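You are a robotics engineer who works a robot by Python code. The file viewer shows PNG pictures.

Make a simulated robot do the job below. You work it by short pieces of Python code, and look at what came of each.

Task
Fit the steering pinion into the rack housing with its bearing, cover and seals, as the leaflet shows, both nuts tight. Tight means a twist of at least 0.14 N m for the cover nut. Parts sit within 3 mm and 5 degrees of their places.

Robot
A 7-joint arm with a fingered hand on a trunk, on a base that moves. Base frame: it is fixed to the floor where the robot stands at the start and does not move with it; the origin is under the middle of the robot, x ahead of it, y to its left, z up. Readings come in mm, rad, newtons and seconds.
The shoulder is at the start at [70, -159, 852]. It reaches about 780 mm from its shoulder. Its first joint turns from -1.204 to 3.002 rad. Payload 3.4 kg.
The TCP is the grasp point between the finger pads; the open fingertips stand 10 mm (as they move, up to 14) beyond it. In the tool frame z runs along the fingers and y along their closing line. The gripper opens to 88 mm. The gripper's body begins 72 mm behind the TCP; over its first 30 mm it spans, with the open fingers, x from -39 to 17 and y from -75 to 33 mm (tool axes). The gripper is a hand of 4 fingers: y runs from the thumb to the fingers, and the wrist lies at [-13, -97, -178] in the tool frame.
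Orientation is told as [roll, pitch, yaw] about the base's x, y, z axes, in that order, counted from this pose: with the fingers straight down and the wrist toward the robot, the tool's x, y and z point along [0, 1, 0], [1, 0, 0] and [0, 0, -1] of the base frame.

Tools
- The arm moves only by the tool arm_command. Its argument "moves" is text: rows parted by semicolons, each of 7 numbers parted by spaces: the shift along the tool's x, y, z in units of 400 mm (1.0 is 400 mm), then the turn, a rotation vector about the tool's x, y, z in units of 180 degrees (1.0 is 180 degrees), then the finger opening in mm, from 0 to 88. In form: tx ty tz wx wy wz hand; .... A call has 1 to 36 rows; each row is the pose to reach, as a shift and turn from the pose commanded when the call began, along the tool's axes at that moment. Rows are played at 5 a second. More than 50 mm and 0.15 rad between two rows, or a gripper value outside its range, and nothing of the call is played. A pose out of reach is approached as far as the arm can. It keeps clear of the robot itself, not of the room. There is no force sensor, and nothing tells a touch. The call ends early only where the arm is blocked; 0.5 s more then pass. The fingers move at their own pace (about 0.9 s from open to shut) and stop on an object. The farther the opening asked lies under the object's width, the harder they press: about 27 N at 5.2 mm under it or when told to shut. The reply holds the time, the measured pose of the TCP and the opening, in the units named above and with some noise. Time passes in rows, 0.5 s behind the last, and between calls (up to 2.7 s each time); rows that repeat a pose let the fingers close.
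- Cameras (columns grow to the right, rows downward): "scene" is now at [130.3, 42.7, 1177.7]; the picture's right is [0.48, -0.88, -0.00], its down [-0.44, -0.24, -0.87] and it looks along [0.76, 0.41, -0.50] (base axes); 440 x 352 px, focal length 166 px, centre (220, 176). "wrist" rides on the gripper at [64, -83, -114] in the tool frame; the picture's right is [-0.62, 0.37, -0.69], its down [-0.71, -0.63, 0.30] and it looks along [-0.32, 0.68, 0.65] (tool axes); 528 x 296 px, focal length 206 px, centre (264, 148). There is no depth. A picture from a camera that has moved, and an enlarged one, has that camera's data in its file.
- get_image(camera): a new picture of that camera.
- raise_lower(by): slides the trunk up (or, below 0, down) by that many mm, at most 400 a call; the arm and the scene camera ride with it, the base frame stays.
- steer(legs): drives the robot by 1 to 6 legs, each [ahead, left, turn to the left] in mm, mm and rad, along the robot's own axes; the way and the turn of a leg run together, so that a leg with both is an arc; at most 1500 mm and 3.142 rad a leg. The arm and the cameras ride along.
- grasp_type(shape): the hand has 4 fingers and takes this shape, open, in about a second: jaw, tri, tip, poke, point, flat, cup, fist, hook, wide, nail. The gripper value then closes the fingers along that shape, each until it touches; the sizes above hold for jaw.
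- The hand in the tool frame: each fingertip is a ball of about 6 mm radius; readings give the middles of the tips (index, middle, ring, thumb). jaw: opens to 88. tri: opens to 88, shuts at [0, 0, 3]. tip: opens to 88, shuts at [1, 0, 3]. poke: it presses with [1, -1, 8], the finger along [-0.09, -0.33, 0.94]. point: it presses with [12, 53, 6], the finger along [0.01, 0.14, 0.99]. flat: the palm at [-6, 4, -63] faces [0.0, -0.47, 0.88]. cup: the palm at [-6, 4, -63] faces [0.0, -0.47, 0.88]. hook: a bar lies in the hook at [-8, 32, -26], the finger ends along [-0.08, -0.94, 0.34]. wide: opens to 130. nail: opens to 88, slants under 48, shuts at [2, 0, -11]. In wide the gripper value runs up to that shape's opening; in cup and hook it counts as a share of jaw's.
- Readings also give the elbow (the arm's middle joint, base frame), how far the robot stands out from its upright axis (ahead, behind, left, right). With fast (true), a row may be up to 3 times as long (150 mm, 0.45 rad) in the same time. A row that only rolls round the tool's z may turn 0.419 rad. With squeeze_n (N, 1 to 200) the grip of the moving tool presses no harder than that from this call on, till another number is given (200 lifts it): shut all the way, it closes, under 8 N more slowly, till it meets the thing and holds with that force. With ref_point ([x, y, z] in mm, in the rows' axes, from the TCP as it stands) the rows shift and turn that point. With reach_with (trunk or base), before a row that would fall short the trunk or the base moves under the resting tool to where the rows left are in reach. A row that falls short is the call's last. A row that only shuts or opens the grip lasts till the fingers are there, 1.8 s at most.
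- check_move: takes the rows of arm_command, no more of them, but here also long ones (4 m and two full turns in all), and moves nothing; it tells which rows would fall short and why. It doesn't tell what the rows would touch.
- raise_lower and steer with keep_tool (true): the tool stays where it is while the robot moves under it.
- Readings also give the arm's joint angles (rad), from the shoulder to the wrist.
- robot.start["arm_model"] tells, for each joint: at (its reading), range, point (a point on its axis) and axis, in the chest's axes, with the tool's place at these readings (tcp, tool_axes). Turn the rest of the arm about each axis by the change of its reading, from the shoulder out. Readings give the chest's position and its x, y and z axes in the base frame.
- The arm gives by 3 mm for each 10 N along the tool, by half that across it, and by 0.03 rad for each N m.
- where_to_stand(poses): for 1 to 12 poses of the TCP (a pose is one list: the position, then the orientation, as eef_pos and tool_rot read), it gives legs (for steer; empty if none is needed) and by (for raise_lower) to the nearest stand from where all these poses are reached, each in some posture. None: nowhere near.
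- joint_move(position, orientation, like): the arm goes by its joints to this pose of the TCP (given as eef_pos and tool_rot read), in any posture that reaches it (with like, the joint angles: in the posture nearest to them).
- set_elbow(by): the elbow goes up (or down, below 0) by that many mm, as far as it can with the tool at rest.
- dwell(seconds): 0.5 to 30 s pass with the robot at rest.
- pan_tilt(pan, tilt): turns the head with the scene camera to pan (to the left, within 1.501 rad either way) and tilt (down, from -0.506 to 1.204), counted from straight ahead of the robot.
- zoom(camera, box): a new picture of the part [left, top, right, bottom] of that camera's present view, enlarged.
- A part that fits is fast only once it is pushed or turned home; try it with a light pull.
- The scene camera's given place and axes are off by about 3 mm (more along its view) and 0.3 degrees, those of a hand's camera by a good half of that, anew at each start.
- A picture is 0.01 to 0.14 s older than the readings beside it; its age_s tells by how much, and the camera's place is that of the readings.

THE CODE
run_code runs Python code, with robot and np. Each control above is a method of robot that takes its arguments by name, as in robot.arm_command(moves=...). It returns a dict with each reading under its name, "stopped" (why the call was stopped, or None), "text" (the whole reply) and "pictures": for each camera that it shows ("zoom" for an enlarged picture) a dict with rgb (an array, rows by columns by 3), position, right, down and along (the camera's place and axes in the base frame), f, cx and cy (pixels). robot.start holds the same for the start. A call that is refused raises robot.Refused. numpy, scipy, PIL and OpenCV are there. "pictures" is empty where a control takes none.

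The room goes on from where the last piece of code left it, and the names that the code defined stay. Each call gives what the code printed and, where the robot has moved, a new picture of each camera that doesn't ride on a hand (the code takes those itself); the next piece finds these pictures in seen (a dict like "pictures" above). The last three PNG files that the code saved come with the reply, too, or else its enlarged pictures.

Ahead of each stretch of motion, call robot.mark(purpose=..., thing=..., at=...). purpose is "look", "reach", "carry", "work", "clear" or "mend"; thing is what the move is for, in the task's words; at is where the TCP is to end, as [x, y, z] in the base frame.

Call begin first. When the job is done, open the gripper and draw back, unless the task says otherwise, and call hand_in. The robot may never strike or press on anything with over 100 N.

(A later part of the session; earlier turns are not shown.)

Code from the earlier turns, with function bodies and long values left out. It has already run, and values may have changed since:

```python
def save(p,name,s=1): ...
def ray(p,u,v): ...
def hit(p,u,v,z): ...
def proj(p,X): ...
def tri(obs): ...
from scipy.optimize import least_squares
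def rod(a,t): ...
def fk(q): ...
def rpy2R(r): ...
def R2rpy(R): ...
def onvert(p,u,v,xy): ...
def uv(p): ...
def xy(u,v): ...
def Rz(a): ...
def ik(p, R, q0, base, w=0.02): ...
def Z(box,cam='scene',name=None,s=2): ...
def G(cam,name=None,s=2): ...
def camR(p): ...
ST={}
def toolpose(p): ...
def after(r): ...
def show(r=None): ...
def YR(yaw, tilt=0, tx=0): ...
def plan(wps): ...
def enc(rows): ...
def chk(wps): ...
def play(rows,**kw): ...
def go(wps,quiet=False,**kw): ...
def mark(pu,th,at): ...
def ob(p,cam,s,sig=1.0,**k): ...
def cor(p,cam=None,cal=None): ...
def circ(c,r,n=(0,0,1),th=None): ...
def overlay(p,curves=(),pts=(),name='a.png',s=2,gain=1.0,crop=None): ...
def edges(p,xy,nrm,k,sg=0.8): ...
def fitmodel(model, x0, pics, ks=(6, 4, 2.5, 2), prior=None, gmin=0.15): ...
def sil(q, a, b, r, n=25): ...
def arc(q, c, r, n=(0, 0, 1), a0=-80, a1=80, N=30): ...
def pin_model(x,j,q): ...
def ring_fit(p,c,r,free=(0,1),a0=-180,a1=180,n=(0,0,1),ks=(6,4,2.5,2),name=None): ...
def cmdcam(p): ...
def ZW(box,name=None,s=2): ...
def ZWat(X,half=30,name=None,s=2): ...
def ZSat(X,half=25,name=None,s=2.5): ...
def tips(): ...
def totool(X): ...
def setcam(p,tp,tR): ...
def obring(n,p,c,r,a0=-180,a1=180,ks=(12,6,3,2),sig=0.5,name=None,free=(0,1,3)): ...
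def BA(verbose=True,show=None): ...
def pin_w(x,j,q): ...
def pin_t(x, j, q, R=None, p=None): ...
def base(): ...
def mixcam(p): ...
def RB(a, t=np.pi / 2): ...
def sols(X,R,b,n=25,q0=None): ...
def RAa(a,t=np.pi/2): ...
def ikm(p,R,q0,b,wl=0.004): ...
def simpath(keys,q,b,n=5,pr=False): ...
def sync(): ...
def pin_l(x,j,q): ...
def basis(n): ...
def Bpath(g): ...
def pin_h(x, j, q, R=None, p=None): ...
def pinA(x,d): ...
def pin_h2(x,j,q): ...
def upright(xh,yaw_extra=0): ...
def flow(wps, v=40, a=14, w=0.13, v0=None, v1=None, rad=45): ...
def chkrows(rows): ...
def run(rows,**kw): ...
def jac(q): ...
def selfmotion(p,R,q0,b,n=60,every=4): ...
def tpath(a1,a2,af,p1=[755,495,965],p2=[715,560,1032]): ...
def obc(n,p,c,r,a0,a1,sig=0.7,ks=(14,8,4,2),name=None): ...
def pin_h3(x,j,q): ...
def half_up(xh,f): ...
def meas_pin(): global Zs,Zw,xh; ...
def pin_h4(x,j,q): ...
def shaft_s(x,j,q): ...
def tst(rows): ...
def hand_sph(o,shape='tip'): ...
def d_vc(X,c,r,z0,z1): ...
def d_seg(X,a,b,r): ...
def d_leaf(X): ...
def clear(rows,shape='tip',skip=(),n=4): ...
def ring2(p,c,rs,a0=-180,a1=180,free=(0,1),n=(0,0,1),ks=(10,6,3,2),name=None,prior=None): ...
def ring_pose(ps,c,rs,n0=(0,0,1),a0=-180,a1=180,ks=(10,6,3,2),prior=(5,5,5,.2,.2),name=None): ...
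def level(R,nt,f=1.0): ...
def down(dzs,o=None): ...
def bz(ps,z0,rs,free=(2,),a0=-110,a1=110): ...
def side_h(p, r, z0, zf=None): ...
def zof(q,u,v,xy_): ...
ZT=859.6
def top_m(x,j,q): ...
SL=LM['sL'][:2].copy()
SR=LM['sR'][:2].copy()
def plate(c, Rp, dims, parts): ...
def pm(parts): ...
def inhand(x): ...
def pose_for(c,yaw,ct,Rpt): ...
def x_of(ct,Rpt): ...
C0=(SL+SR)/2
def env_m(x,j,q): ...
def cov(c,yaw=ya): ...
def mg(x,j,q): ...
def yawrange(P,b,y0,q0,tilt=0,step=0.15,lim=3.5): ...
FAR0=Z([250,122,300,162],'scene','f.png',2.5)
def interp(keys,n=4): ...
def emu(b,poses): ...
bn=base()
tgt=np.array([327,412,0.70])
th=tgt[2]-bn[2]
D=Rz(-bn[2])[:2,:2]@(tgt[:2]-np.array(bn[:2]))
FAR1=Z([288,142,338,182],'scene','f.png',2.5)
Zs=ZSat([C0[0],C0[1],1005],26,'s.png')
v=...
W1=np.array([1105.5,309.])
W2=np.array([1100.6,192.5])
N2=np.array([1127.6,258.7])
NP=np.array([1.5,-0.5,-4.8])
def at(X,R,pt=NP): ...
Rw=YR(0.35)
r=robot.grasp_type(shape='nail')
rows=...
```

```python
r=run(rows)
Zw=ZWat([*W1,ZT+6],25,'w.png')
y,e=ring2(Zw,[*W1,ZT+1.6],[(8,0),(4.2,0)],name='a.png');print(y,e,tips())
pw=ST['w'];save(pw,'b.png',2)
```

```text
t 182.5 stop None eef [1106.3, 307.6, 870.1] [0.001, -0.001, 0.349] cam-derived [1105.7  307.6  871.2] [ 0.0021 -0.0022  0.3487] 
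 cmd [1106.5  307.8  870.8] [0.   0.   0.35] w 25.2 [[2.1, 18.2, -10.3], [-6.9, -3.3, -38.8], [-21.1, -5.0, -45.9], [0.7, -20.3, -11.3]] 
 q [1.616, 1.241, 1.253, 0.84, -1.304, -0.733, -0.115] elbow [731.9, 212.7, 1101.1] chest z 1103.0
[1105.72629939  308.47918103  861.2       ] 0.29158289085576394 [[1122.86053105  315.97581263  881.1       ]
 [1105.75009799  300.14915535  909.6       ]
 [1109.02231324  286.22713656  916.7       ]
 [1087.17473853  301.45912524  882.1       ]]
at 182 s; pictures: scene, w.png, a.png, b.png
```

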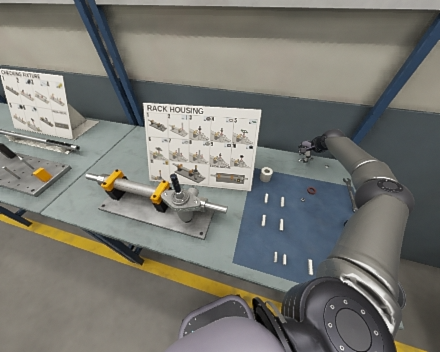

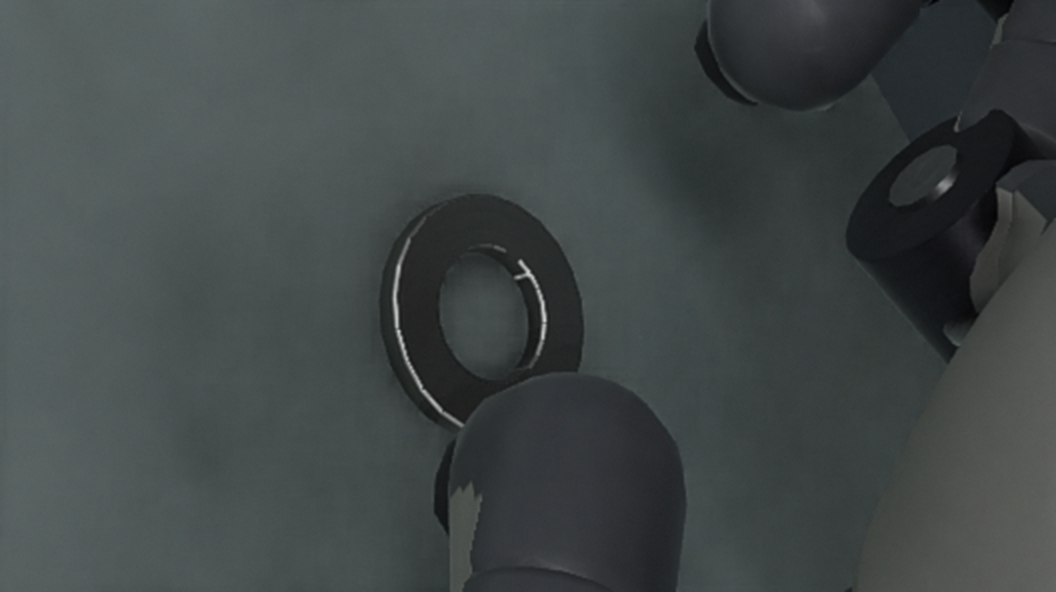

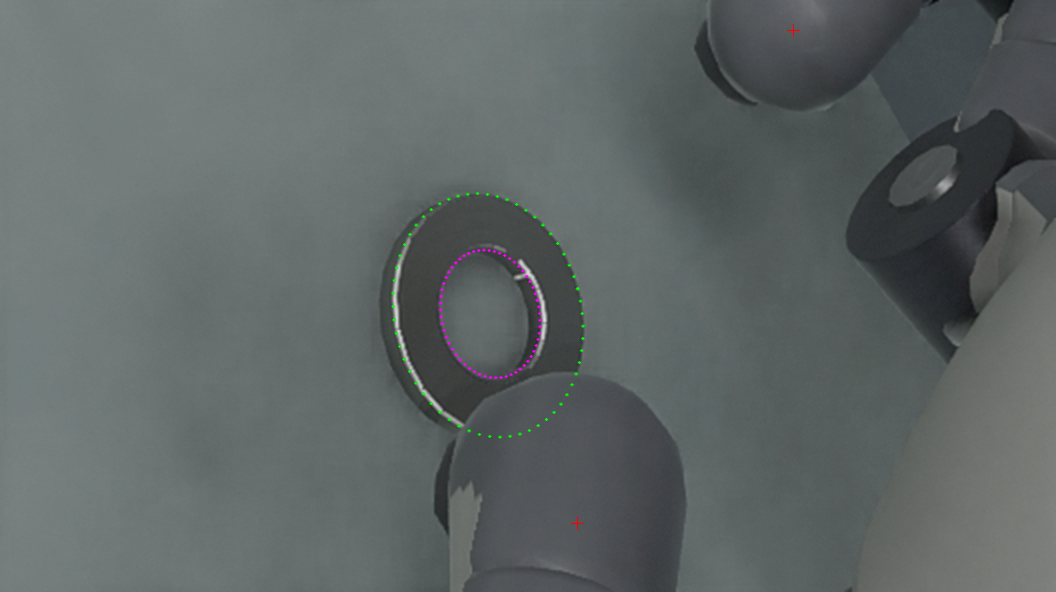

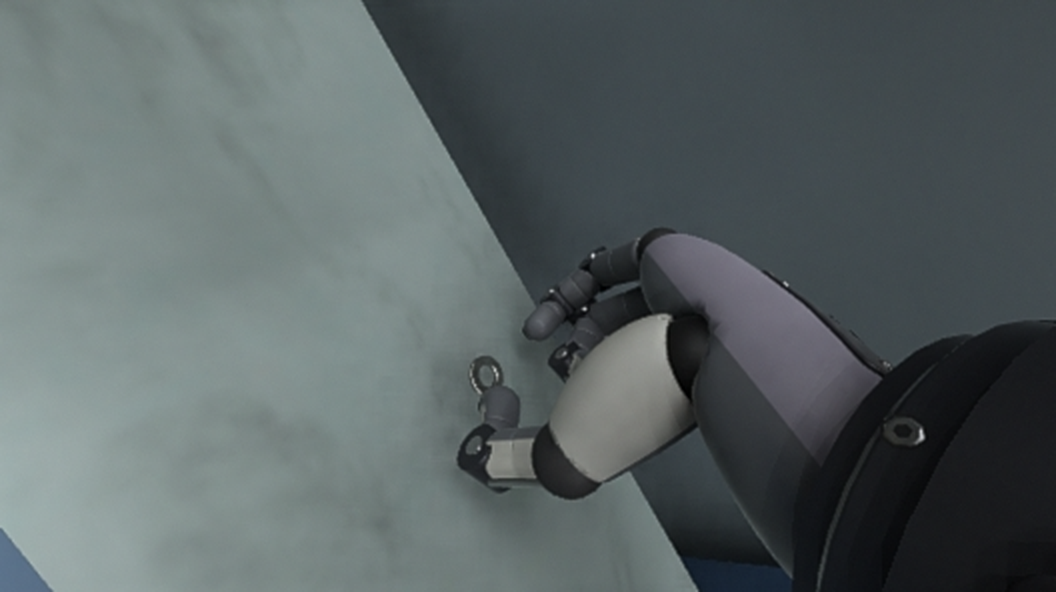

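```python
def nailpick(c,R,zb=-5.6,pt=(1.4,-0.9,0),lift=(8,16,24),n=5,o=None):
    o=ST['o'] if o is None else o
    p=np.array([c[0],c[1],ZT+zb])-R@np.array(pt);z0=ST['p'][2]
    rows=[]
    for z in np.linspace(z0,p[2]+3,max(2,int(np.ceil((z0-p[2]-3)/7))+1))[1:]: rows.append((np.array([p[0],p[1],z]),R,o))
    rows+=[(p,R,o),(p,R,o)]
    rows+=[(p,R,0)]*4+[(p+[0,0,d],R,0) for d in lift]
    return run(rows,squeeze_n=n)
r=nailpick(y,Rw)
Zw=ZWat(ST['p']+ST['R']@NP,25,'w.png')
Zs=ZSat(ST['p'],14,'s.png')
```

```text
t 185.5 stop None eef [1106.7, 308.4, 877.9] [0.001, 0.001, 0.346] cam-derived [1108.6  307.4  878.3] [0.003  0.0002 0.3475] 
 cmd [1107.1  307.5  878. ] [0.   0.   0.35] w 10.1 [[3.5, 9.4, -10.0], [-7.0, -2.8, -45.6], [-20.9, -5.8, -51.3], [2.3, -14.0, -12.6]] 
 q [1.644, 1.232, 1.237, 0.824, -1.299, -0.75, -0.119] elbow [732.9, 215.6, 1104.0] chest z 1103.0
at 185 s; pictures: scene, w.png, s.png
```

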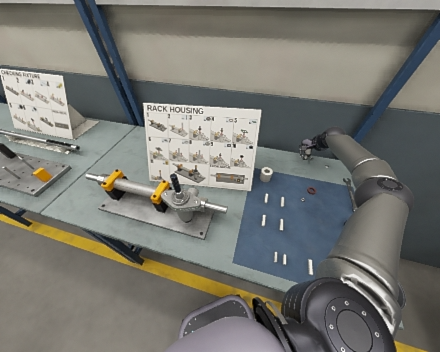

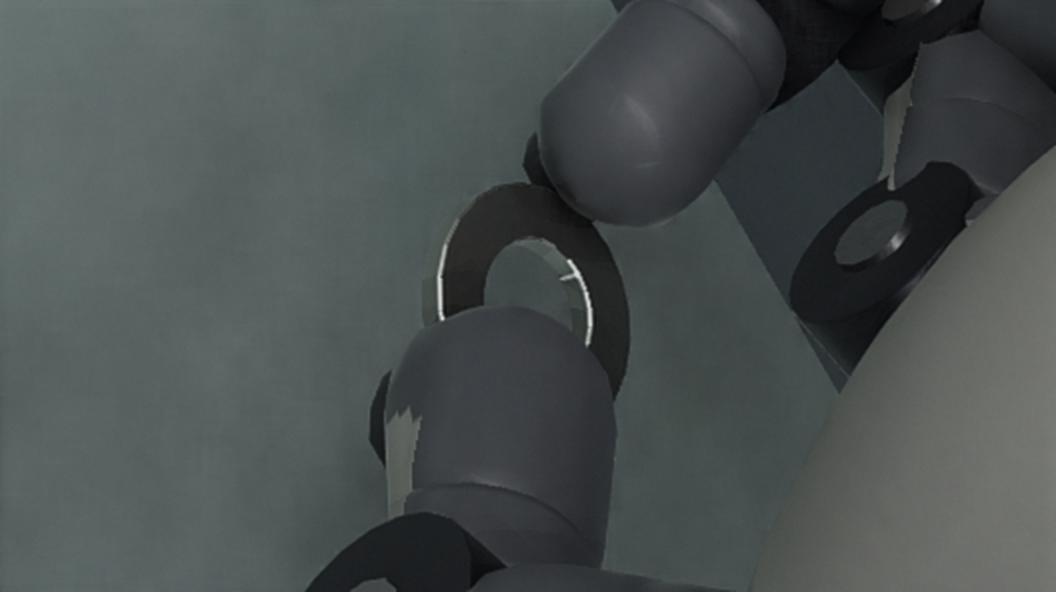

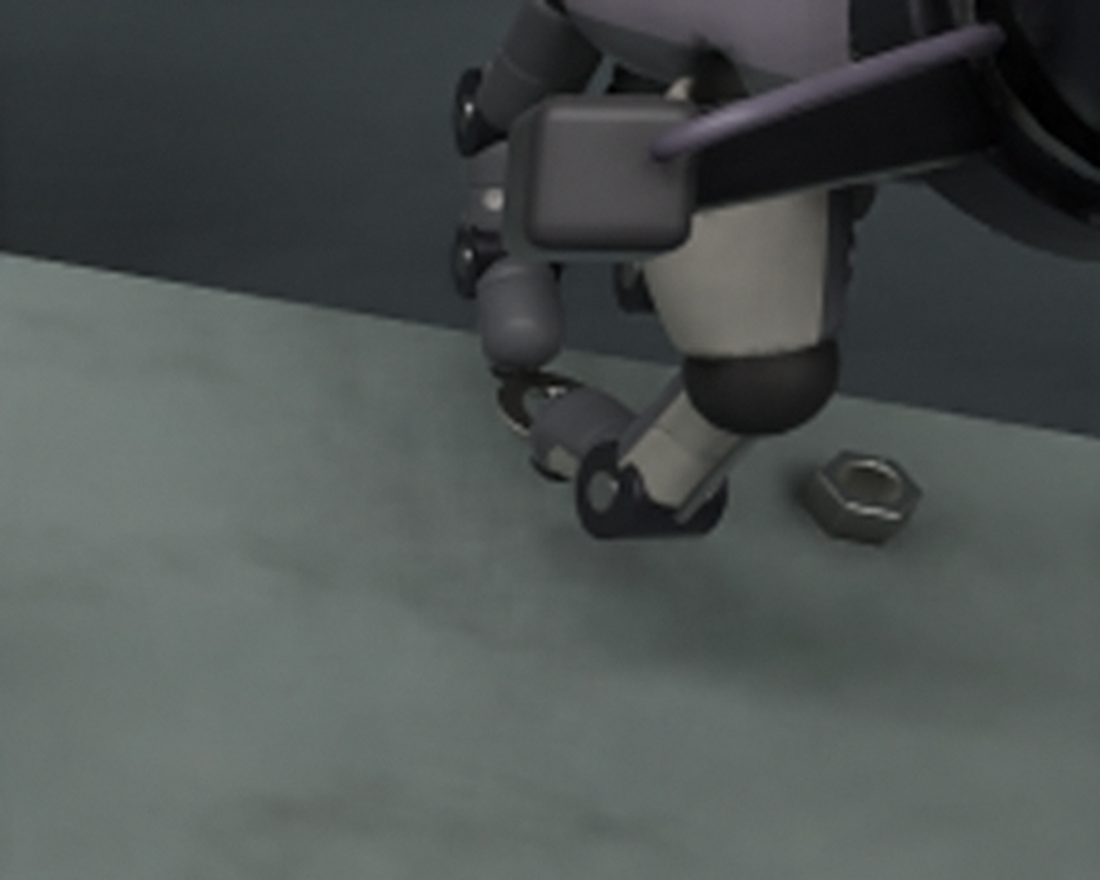

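```python
def fitpts(p,ptsets,x0,prior=(5,5,3,.3,.3),s=2):
    # ptsets: list of (radius,dz,[(u,v)...]) in displayed px
    q=cor(p)
    def f(x):
        n=np.array([x[3],x[4],1]);n/=np.linalg.norm(n);out=[]
        for r_,dz_,P in ptsets:
            c=x[:3]+n*dz_
            for u,v in P:
                d=q['along']+q['right']*(u/s-q['cx'])/q['f']+q['down']*(v/s-q['cy'])/q['f'];X=q['position']+d*((c-q['position'])@n)/(d@n);out.append((np.linalg.norm(X-c)-r_)/0.1)
        return np.r_[out,(x-x0)/np.array(prior)]
    s_=least_squares(f,x0);n=np.array([*s_.x[3:],1]);return s_.x[:3],n/np.linalg.norm(n),np.abs(s_.fun).max()
c0=ST['p']+ST['R']@[2.9,-2,-6.3]
c,n,e=fitpts(Zw,[(8,0,[(441,310),(441,275),(452,230),(480,194),(520,182),(600,232),(620,275),(630,330),(624,380)]),(4.2,0,[(484,300),(487,270),(503,245),(530,237),(560,250),(582,280),(591,320)])],np.array([*c0,0,0]),prior=(5,5,1,.3,.3))
print(totool(c),ST['R'].T@n,e)
overlay(Zw,[circ(c,8,n),circ(c,4.2,n)],tips(),name='a.png',gain=1.6)
overlay(Zs,[circ(c,8,n),circ(c,4.2,n)],tips(),name='b.png',gain=1.6,s=2.5);
```

```text
[ 0.73150009 -0.69494973 -5.12483742] [ 0.01722038  0.02543056 -0.99952826] 2.727030569412232
at 185 s; pictures: a.png, b.png
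```

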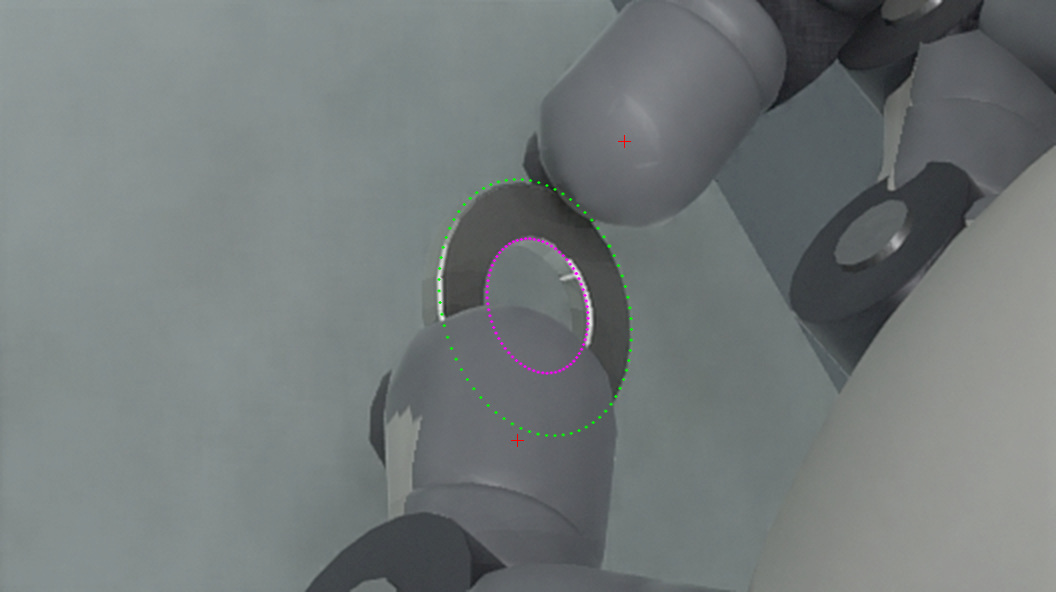

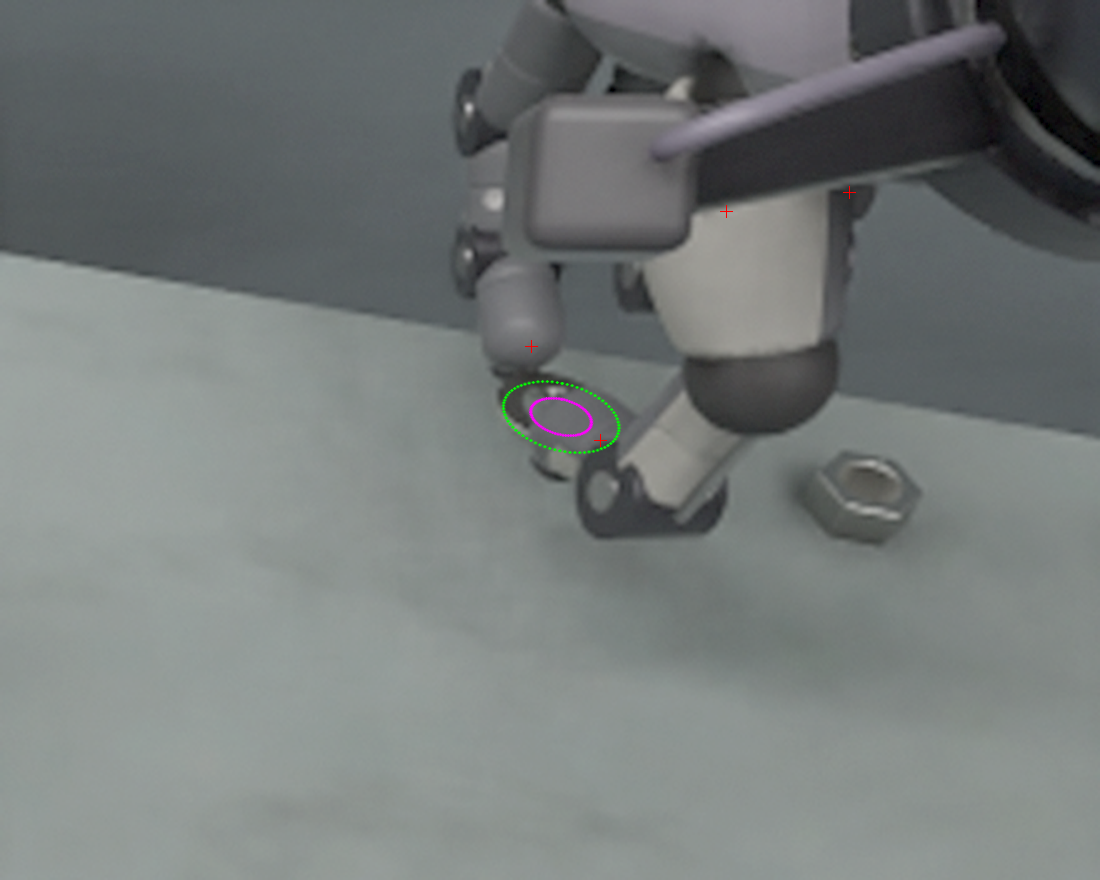

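```python
WT=np.array([1.2,-1.3,-6.0])
RL=YR(2.7)
def hp(X,R,pt,o=0): return (at(X,R,pt),R,o)
wps=[hp([1080,320,960],YR(0.4),WT),hp([880,440,1090],YR(1.2),WT),hp([720,690,1120],YR(2.4),WT),hp([*SL[:2],1075],RL,WT),hp([*SL[:2],1019],RL,WT)]
rows=flow(wps,v=42,a=10,w=0.135,rad=50,v1=4)
print(chkrows(rows),clear([(p,R,12) for p,R,o in rows],'nail'))
print(simpath([(p,R) for p,R,o in [(ST['p'],ST['R'],0)]+wps],np.array(ST['r']['joint angles']),base(),pr=True))
```

```text
25 every row is in reach
True [(0.2, 'studs', 'ttip', 24), (14.0, 'flange', 'ttip', 24), (19.6, 'shaft', 'palm', 24), (20.0, 'table', 'itip', 0)]
     [ 1.88  1.36  1.26  1.08 -1.52 -0.95  0.01] [ 718.  181. 1121.]
     [ 2.14  1.51  1.49  1.76 -1.3  -1.41 -0.2 ] [ 691.  146. 1127.]
     [ 1.99  0.65  1.55  1.38 -0.77 -1.45 -0.89] [ 744.  362. 1201.]
     [ 1.96  0.52  1.47  1.48 -0.68 -1.37 -1.06] [ 738.  399. 1199.]
     [ 1.91  0.54  1.38  1.56 -0.71 -1.25 -1.12] [ 744.  395. 1184.]
(np.float64(0.0), np.float64(0.55), np.float64(0.23), array([ 1.91,  0.54,  1.38,  1.56, -0.71, -1.25, -1.12]), array([ 744.,  395., 1184.]))
at 185 s; pictures: scene
```

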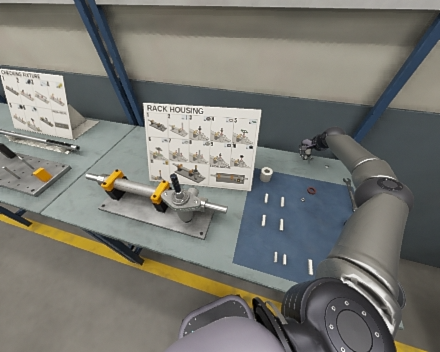

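```python
mark('carry','washer',at([*SL[:2],1001],RL,WT))
r=run(rows)
c=ST['p']+ST['R']@WT
Zw=ZWat(c-[0,0,6],25)
overlay(Zw,[circ(c,8)[::2],circ(c,4.2)[::2],circ([*SL[:2],1011],3.1)[::2]],name='a.png',gain=1.5)
Zs=ZSat(c-[0,0,4],12)
overlay(Zs,[circ(c,8)[::2],circ(c,4.2)[::2],circ([*SL[:2],1011],3.1)[::2]],name='b.png',gain=1.3,s=2.5);
```

```text
t 191.0 stop None eef [645.5, 720.4, 1012.8] [-0.001, -0.002, 2.698] cam-derived [ 646.9  719.7 1012.6] [-0.0007 -0.0025  2.6975] 
 cmd [ 646.9  718.6 1013. ] [0.  0.  2.7] w 9.4 [[3.4, 8.7, -10.5], [-6.8, -2.1, -47.1], [-21.7, -4.0, -54.8], [1.6, -12.8, -11.8]] 
 q [1.73, 0.562, 1.618, 1.564, -0.892, -1.346, -1.014] elbow [749.8, 402.2, 1149.9] chest z 1107.6
at 191 s; pictures: scene, a.png, b.png
```

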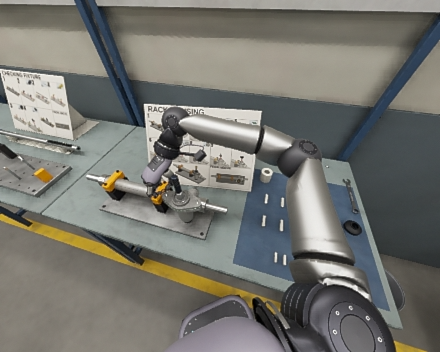

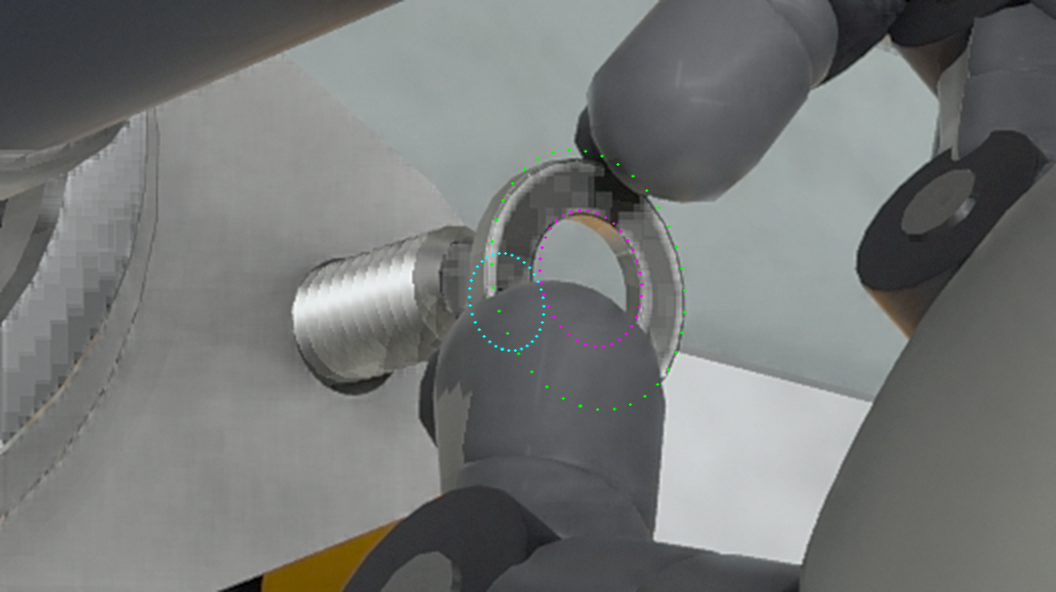

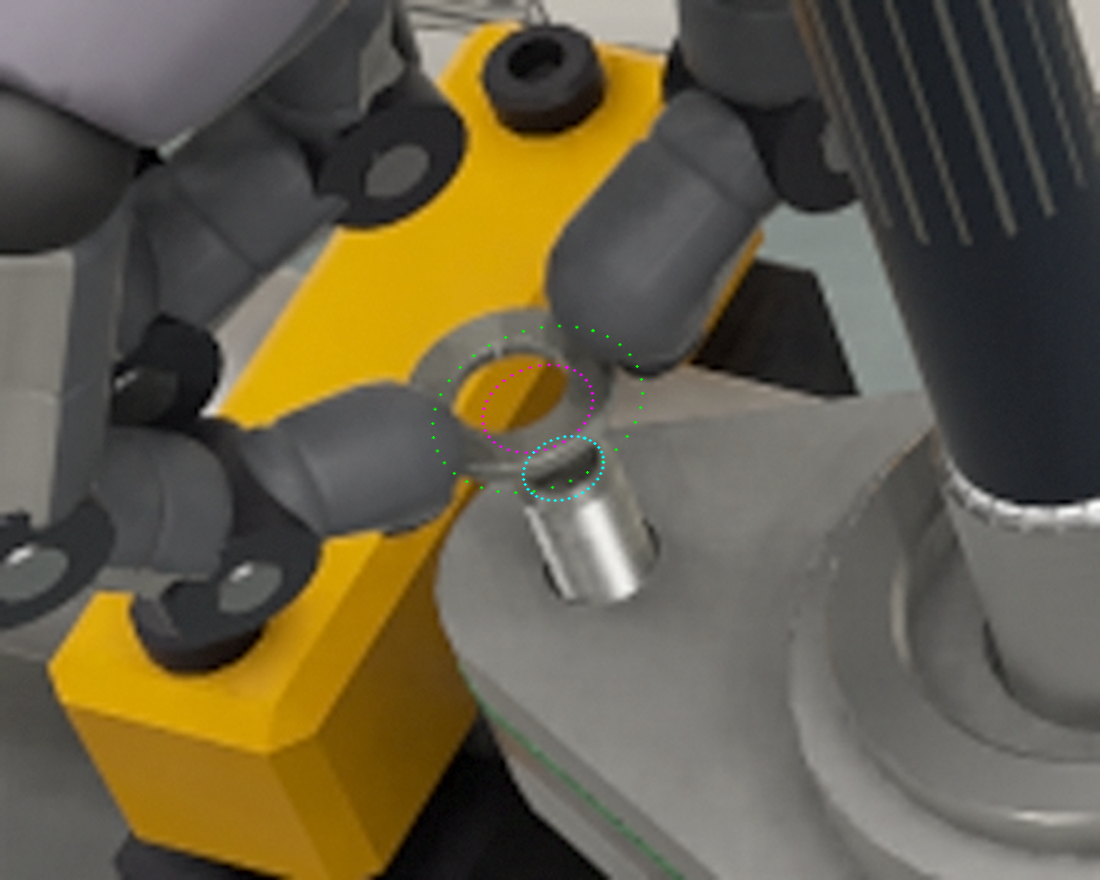

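```python
def rayd(p,u,v):
    q=cor(p);s=2 if p['rgb'].shape[1]==528 else 2.5
    d=q['along']+q['right']*(u/s-q['cx'])/q['f']+q['down']*(v/s-q['cy'])/q['f'];return q['position'],d/np.linalg.norm(d)
def hitp(p,u,v,z): o,d=rayd(p,u,v);return o+d*(z-o[2])/d[2]
def cfit(p,P,r,z):
    X=np.array([hitp(p,u,v,z) for u,v in P]);s=least_squares(lambda c:np.linalg.norm(X[:,:2]-c,axis=1)-r,X[:,:2].mean(0));return np.array([*s.x,z]),np.abs(s.fun).max().round(2)
def studfit(p,S0,zb=997.5,zt=1011,name=None,top=True):
    def m(x,j,q):
        out=sil(q,[x[0],x[1],zb+2.5],[x[0],x[1],zt-2.5],3.9)
        return out
    return m
Zw2=ZWat(c-[0,0,8],18,'a.png')
im=overlay(Zw2,[],name='a.png',gain=1.3)
Zs2=ZSat(c-[0,0,6],8);overlay(Zs2,[],name='b.png',gain=1.2,s=2.5);
```

```text
at 191 s; pictures: a.png, b.png
```

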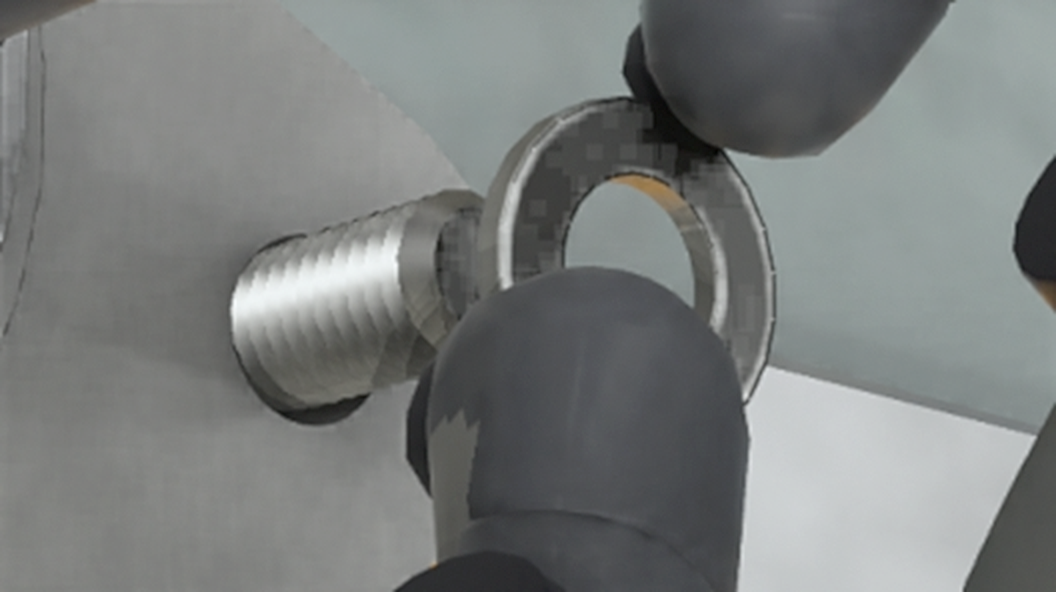

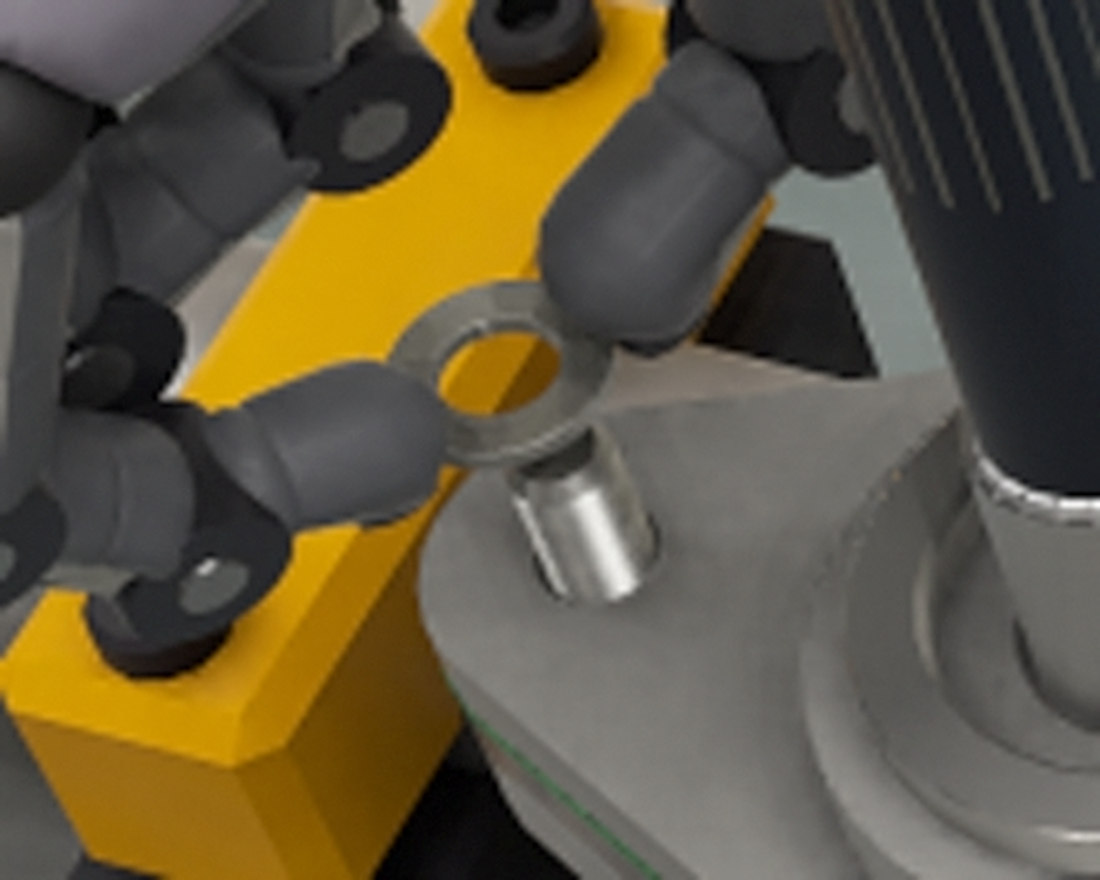

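```python
def relsolve(pw,cw,sw,ps,cs,ss):
    # offset (thing - stud top) from two cameras; each gives it up to its own ray
    A=[];b=[]
    for p,c_,s_ in ((pw,cw,sw),(ps,cs,ss)):
        o=cor(p)['position'];d=(s_+c_)/2-o;d/=np.linalg.norm(d);P=np.eye(3)-np.outer(d,d);A.append(P);b.append(P@(c_-s_))
    A=np.vstack(A);b=np.concatenate(b);x=np.linalg.lstsq(A,b,rcond=None)[0];return x,np.abs(A@x-b).max()
s1,e1=cfit(Zw2,[(398,255),(403,220),(425,196),(455,189),(405,300),(420,335),(437,350)],3.95,1009.7)
s2,e2=cfit(Zw2,[(437,255),(443,225),(465,208),(442,295),(455,315)],2.7,1011)
w1_,e3=cfit(Zw2,[(774,280),(760,210),(730,160),(625,100),(503,280),(503,220),(522,172),(555,125),(768,355)],7.85,c[2])
w2_,e4=cfit(Zw2,[(563,260),(570,215),(595,183),(630,172),(680,192),(712,245),(722,300)],4.35,c[2])
print(s1,e1,s2,e2,w1_,e3,w2_,e4)
s3,e1=cfit(Zs2,[(520,470),(545,478),(575,467),(591,440)],2.7,1011)
w3_,e3=cfit(Zs2,[(390,358),(425,308),(480,283),(530,282),(611,365),(585,410),(530,447),(480,455)],7.9,c[2])
w4_,e4=cfit(Zs2,[(437,385),(455,345),(505,322),(550,335),(560,365),(535,400),(485,417),(450,410)],4.3,c[2])
print(s3,e1,w3_,e3,w4_,e4)
print(relsolve(Zw2,(w1_+w2_)/2,np.r_[(s1[:2]+s2[:2])/2,1011],Zs2,(w3_+w4_)/2,s3))
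```

```text
[ 647.01438378  714.10132826 1009.7       ] 0.14 [ 647.01206335  713.99355554 1011.        ] 0.14 [ 647.92541027  716.90731632 1019.        ] 0.44 [ 647.76241495  716.81707787 1019.        ] 0.45
[ 647.97311203  717.58474379 1011.        ] 0.06 [ 648.53038282  720.12531105 1019.        ] 0.38 [ 648.31859417  719.9415227  1019.        ] 0.14
(array([0.70954669, 2.85741221, 7.67529528]), np.float64(0.13894613320023996))
at 191 s; pictures: none, as the robot has not moved
```

```python
p0=ST['p']+[-0.75,-2.85,0]
rows=[(p0-[0,0,d],RL,0) for d in (1.5,3.5,5.5,7.5,10,13,16,18.5)]
r=run(rows)
c=ST['p']+ST['R']@WT
Zw=ZWat(c,25,'a.png');Zs=ZSat(c,12,'b.png')
```

```text
t 192.9 stop None eef [646.9, 716.5, 993.1] [-0.001, -0.001, 2.697] cam-derived [646.3 715.9 994.6] [ 0.0019 -0.0019  2.6961] 
 cmd [646.1 715.7 994.5] [0.  0.  2.7] w 9.5 [[3.1, 9.9, -10.5], [-6.8, -2.1, -47.1], [-21.7, -4.0, -54.8], [1.6, -12.8, -11.8]] 
 q [1.705, 0.579, 1.593, 1.593, -0.909, -1.309, -1.028] elbow [752.3, 394.9, 1142.5] chest z 1107.6
at 193 s; pictures: scene, a.png, b.png
```

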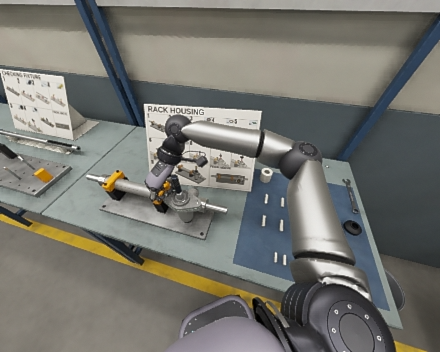

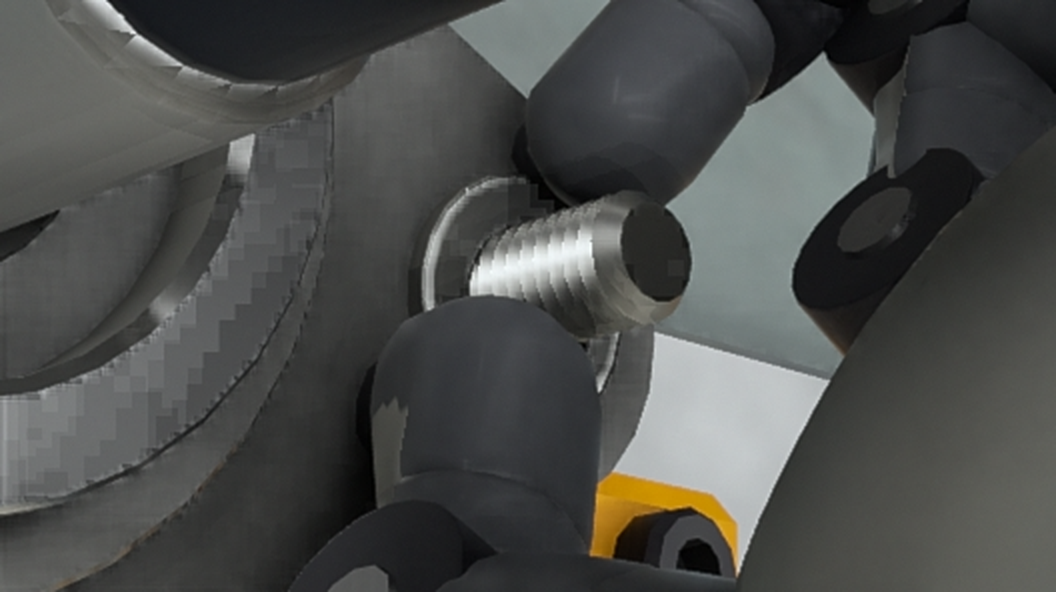

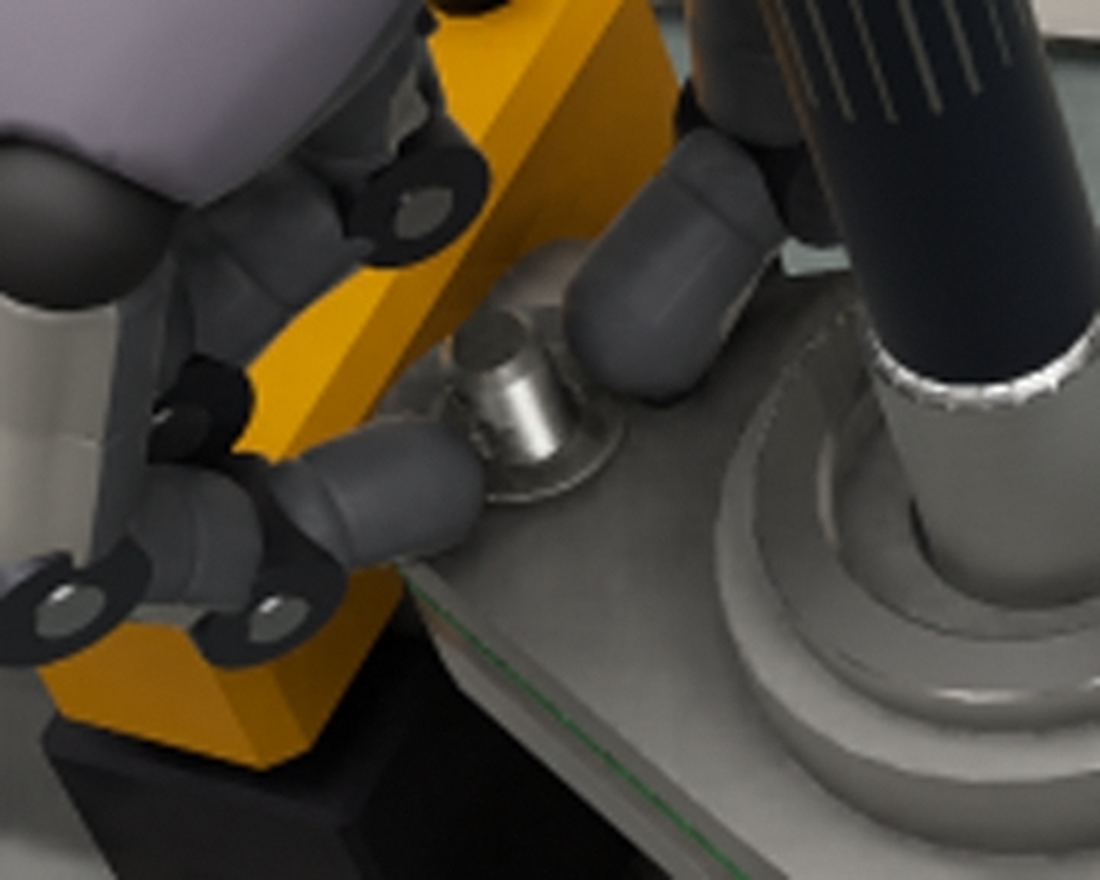

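```python
SLc=np.array([646.8,714.05])
p0=ST['p'].copy()
mark('clear','washer',p0+[0,0,60])
rows=[(p0,RL,24),(p0,RL,24),(p0+[0,0,6],RL,26)]
sv=dict(ST);ST['p'],ST['o']=rows[-1][0],26
Rw=YR(0.1)
r2=flow([(p0+[0,0,80],RL,26),hp([720,690,1120],YR(2.4),WT,26),hp([880,440,1090],YR(1.2),WT,26),hp([1060,215,965],Rw,NP,26),hp([*W2,ZT+45],Rw,NP,26),hp([*W2,ZT+16],Rw,NP,26)],v=44,a=12,w=0.14,rad=50)
ST.update(sv)
print(chkrows(rows+r2),clear(rows+r2,'nail'))
r=play(rows+r2[:4])
Zs=ZSat([*SL[:2],1003],12,'b.png')
mark('reach','washer',at([*W2,ZT],Rw))
r=run(r2[4:])
Zw=ZWat([*W2,ZT+6],25)
y,e=ring2(Zw,[*W2,ZT+1.6],[(8,0),(4.2,0)],name='a.png');print(y,e)
```

```text
29 every row is in reach
True [(-4.5, 'flange', 'ttip', 0), (2.7, 'table', 'itip', 28), (4.3, 'studs', 'mid', 1), (16.6, 'shaft', 'palm', 0)]
t 200.5 stop None eef [1103.9, 192.2, 870.5] [0.002, -0.002, 0.103] cam-derived [1102.9  191.6  869.4] [0.001  0.0004 0.1038] 
 cmd [1101.2  191.1  870.8] [0.  0.  0.1] w 25.1 [[1.9, 19.0, -9.7], [-7.4, -3.6, -40.0], [-21.3, -5.8, -47.0], [1.3, -20.3, -11.7]] 
 q [1.674, 1.346, 1.115, 0.721, -1.222, -0.712, -0.103] elbow [716.4, 186.6, 1102.0] chest z 1107.5
[1098.79705343  192.2587986   861.2       ] 0.39568425464915574
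at 200 s; pictures: scene, b.png, a.png
```

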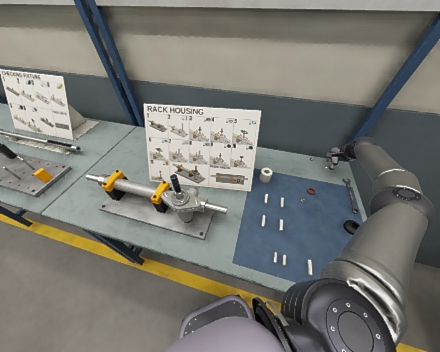

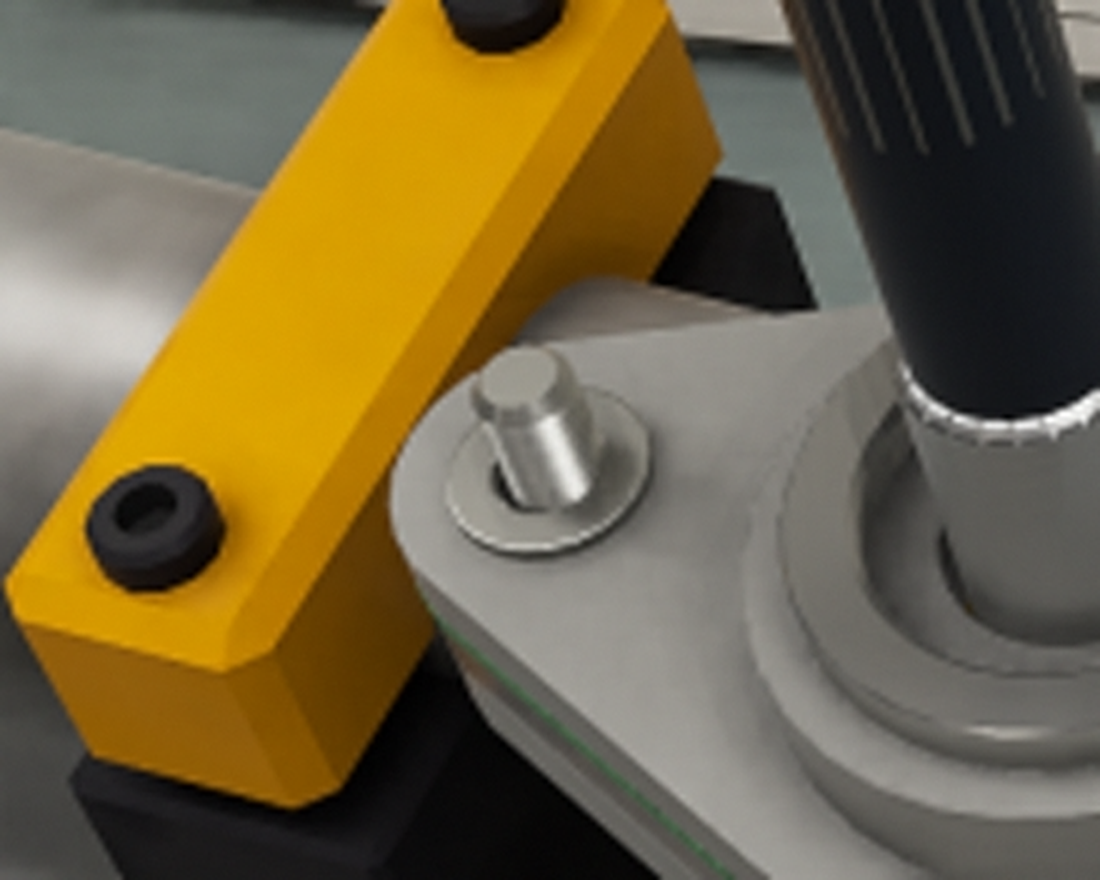

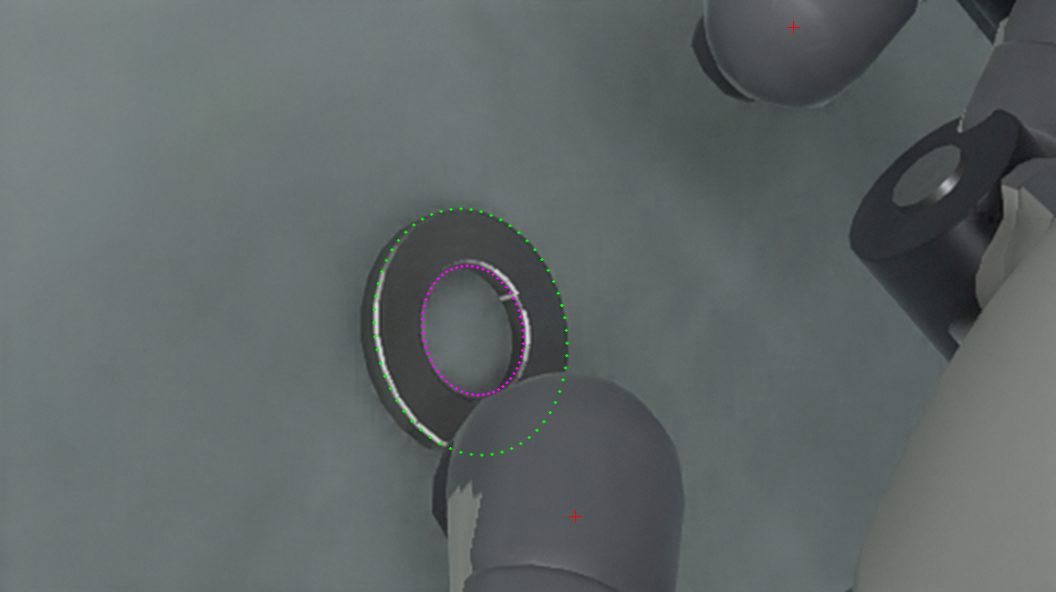

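```python
r=nailpick(y,Rw)
Zw=ZWat(ST['p']+ST['R']@NP,25)
c=ST['p']+ST['R']@WT
overlay(Zw,[circ(c,8)[::2],circ(c,4.2)[::2]],name='a.png',gain=1.5);
```

```text
t 203.3 stop None eef [1101.1, 191.8, 878.7] [0.002, 0.0, 0.103] cam-derived [1101.5  191.6  878.3] [0.0042 0.0008 0.1035] 
 cmd [1099.8  191.   878. ] [0.  0.  0.1] w 8.6 [[3.4, 8.2, -10.5], [-6.7, -3.2, -45.9], [-21.0, -4.4, -51.8], [1.6, -14.1, -11.2]] 
 q [1.728, 1.368, 1.098, 0.761, -1.272, -0.73, -0.07] elbow [715.8, 183.0, 1105.9] chest z 1107.5
at 203 s; pictures: scene, a.png
```

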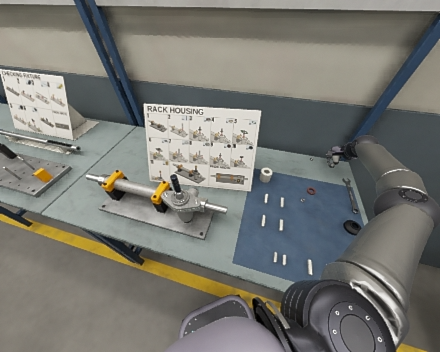

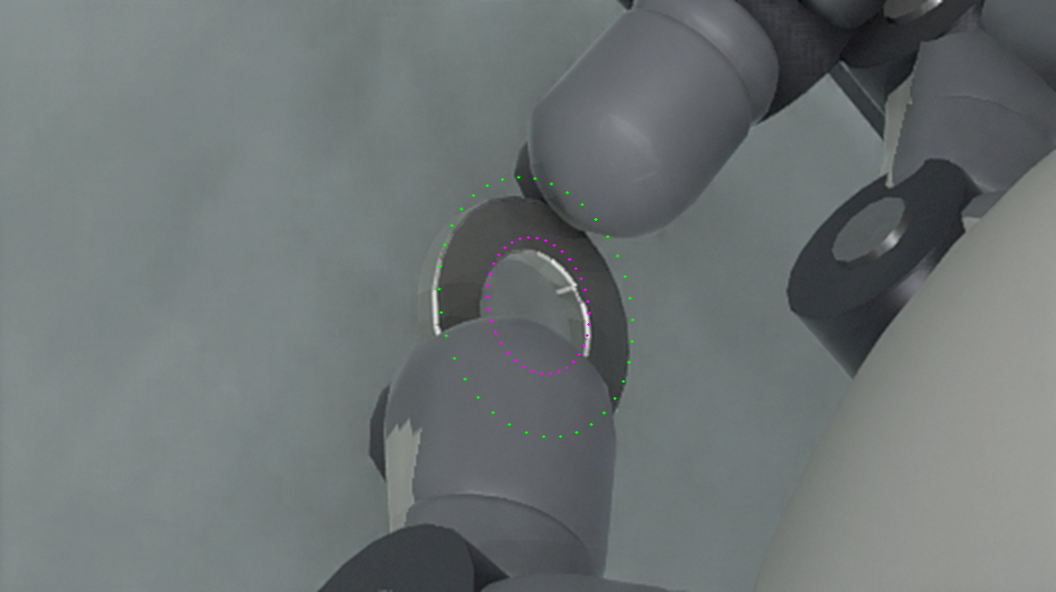

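```python
WT=np.array([1.25,-2.1,-6.0])
RR=YR(-0.1)
SRc=SR[:2]+[-0.8,-1.0]
wps=[hp([1070,210,950],YR(0.1),WT),hp([690,560,1070],RR,WT),hp([*SRc,1055],RR,WT),hp([*SRc,1018],RR,WT)]
rows=flow(wps,v=42,a=10,w=0.135,rad=50,v1=4)
ok=chkrows(rows);cl=clear([(p,R,12) for p,R,o in rows],'nail');print(cl)
if ok:
    mark('carry','washer',at([*SRc,1001],RR,WT))
    r=run(rows)
    c=ST['p']+ST['R']@WT
    Zw2=ZWat(c-[0,0,8],18);overlay(Zw2,[circ(c,8)[::3],circ(c,4.2)[::3],circ([*SRc,1011],2.7)[::3]],name='a.png',gain=1.3)
    Zs2=ZSat(c-[0,0,6],12);overlay(Zs2,[],name='b.png',gain=1.2,s=2.5);
```

```text
21 every row is in reach
[(0.3, 'studs', 'ttip', 20), (13.0, 'flange', 'ttip', 20), (19.6, 'table', 'itip', 0), (24.3, 'shaft', 'palm', 20)]
t 207.9 stop None eef [653.0, 618.3, 1012.8] [0.002, -0.002, -0.097] cam-derived [ 653.7  618.4 1012.6] [ 0.0043 -0.0027 -0.0946] 
 cmd [ 654.7  618.1 1012. ] [ 0.   0.  -0.1] w 7.7 [[2.8, 8.0, -11.5], [-7.2, -2.1, -49.0], [-21.6, -3.8, -54.7], [1.8, -13.8, -10.7]] 
 q [2.402, 0.475, 1.131, 2.238, -1.449, -1.611, 2.351] elbow [690.6, 375.0, 1289.5] chest z 1107.1
at 208 s; pictures: scene, a.png, b.png
```

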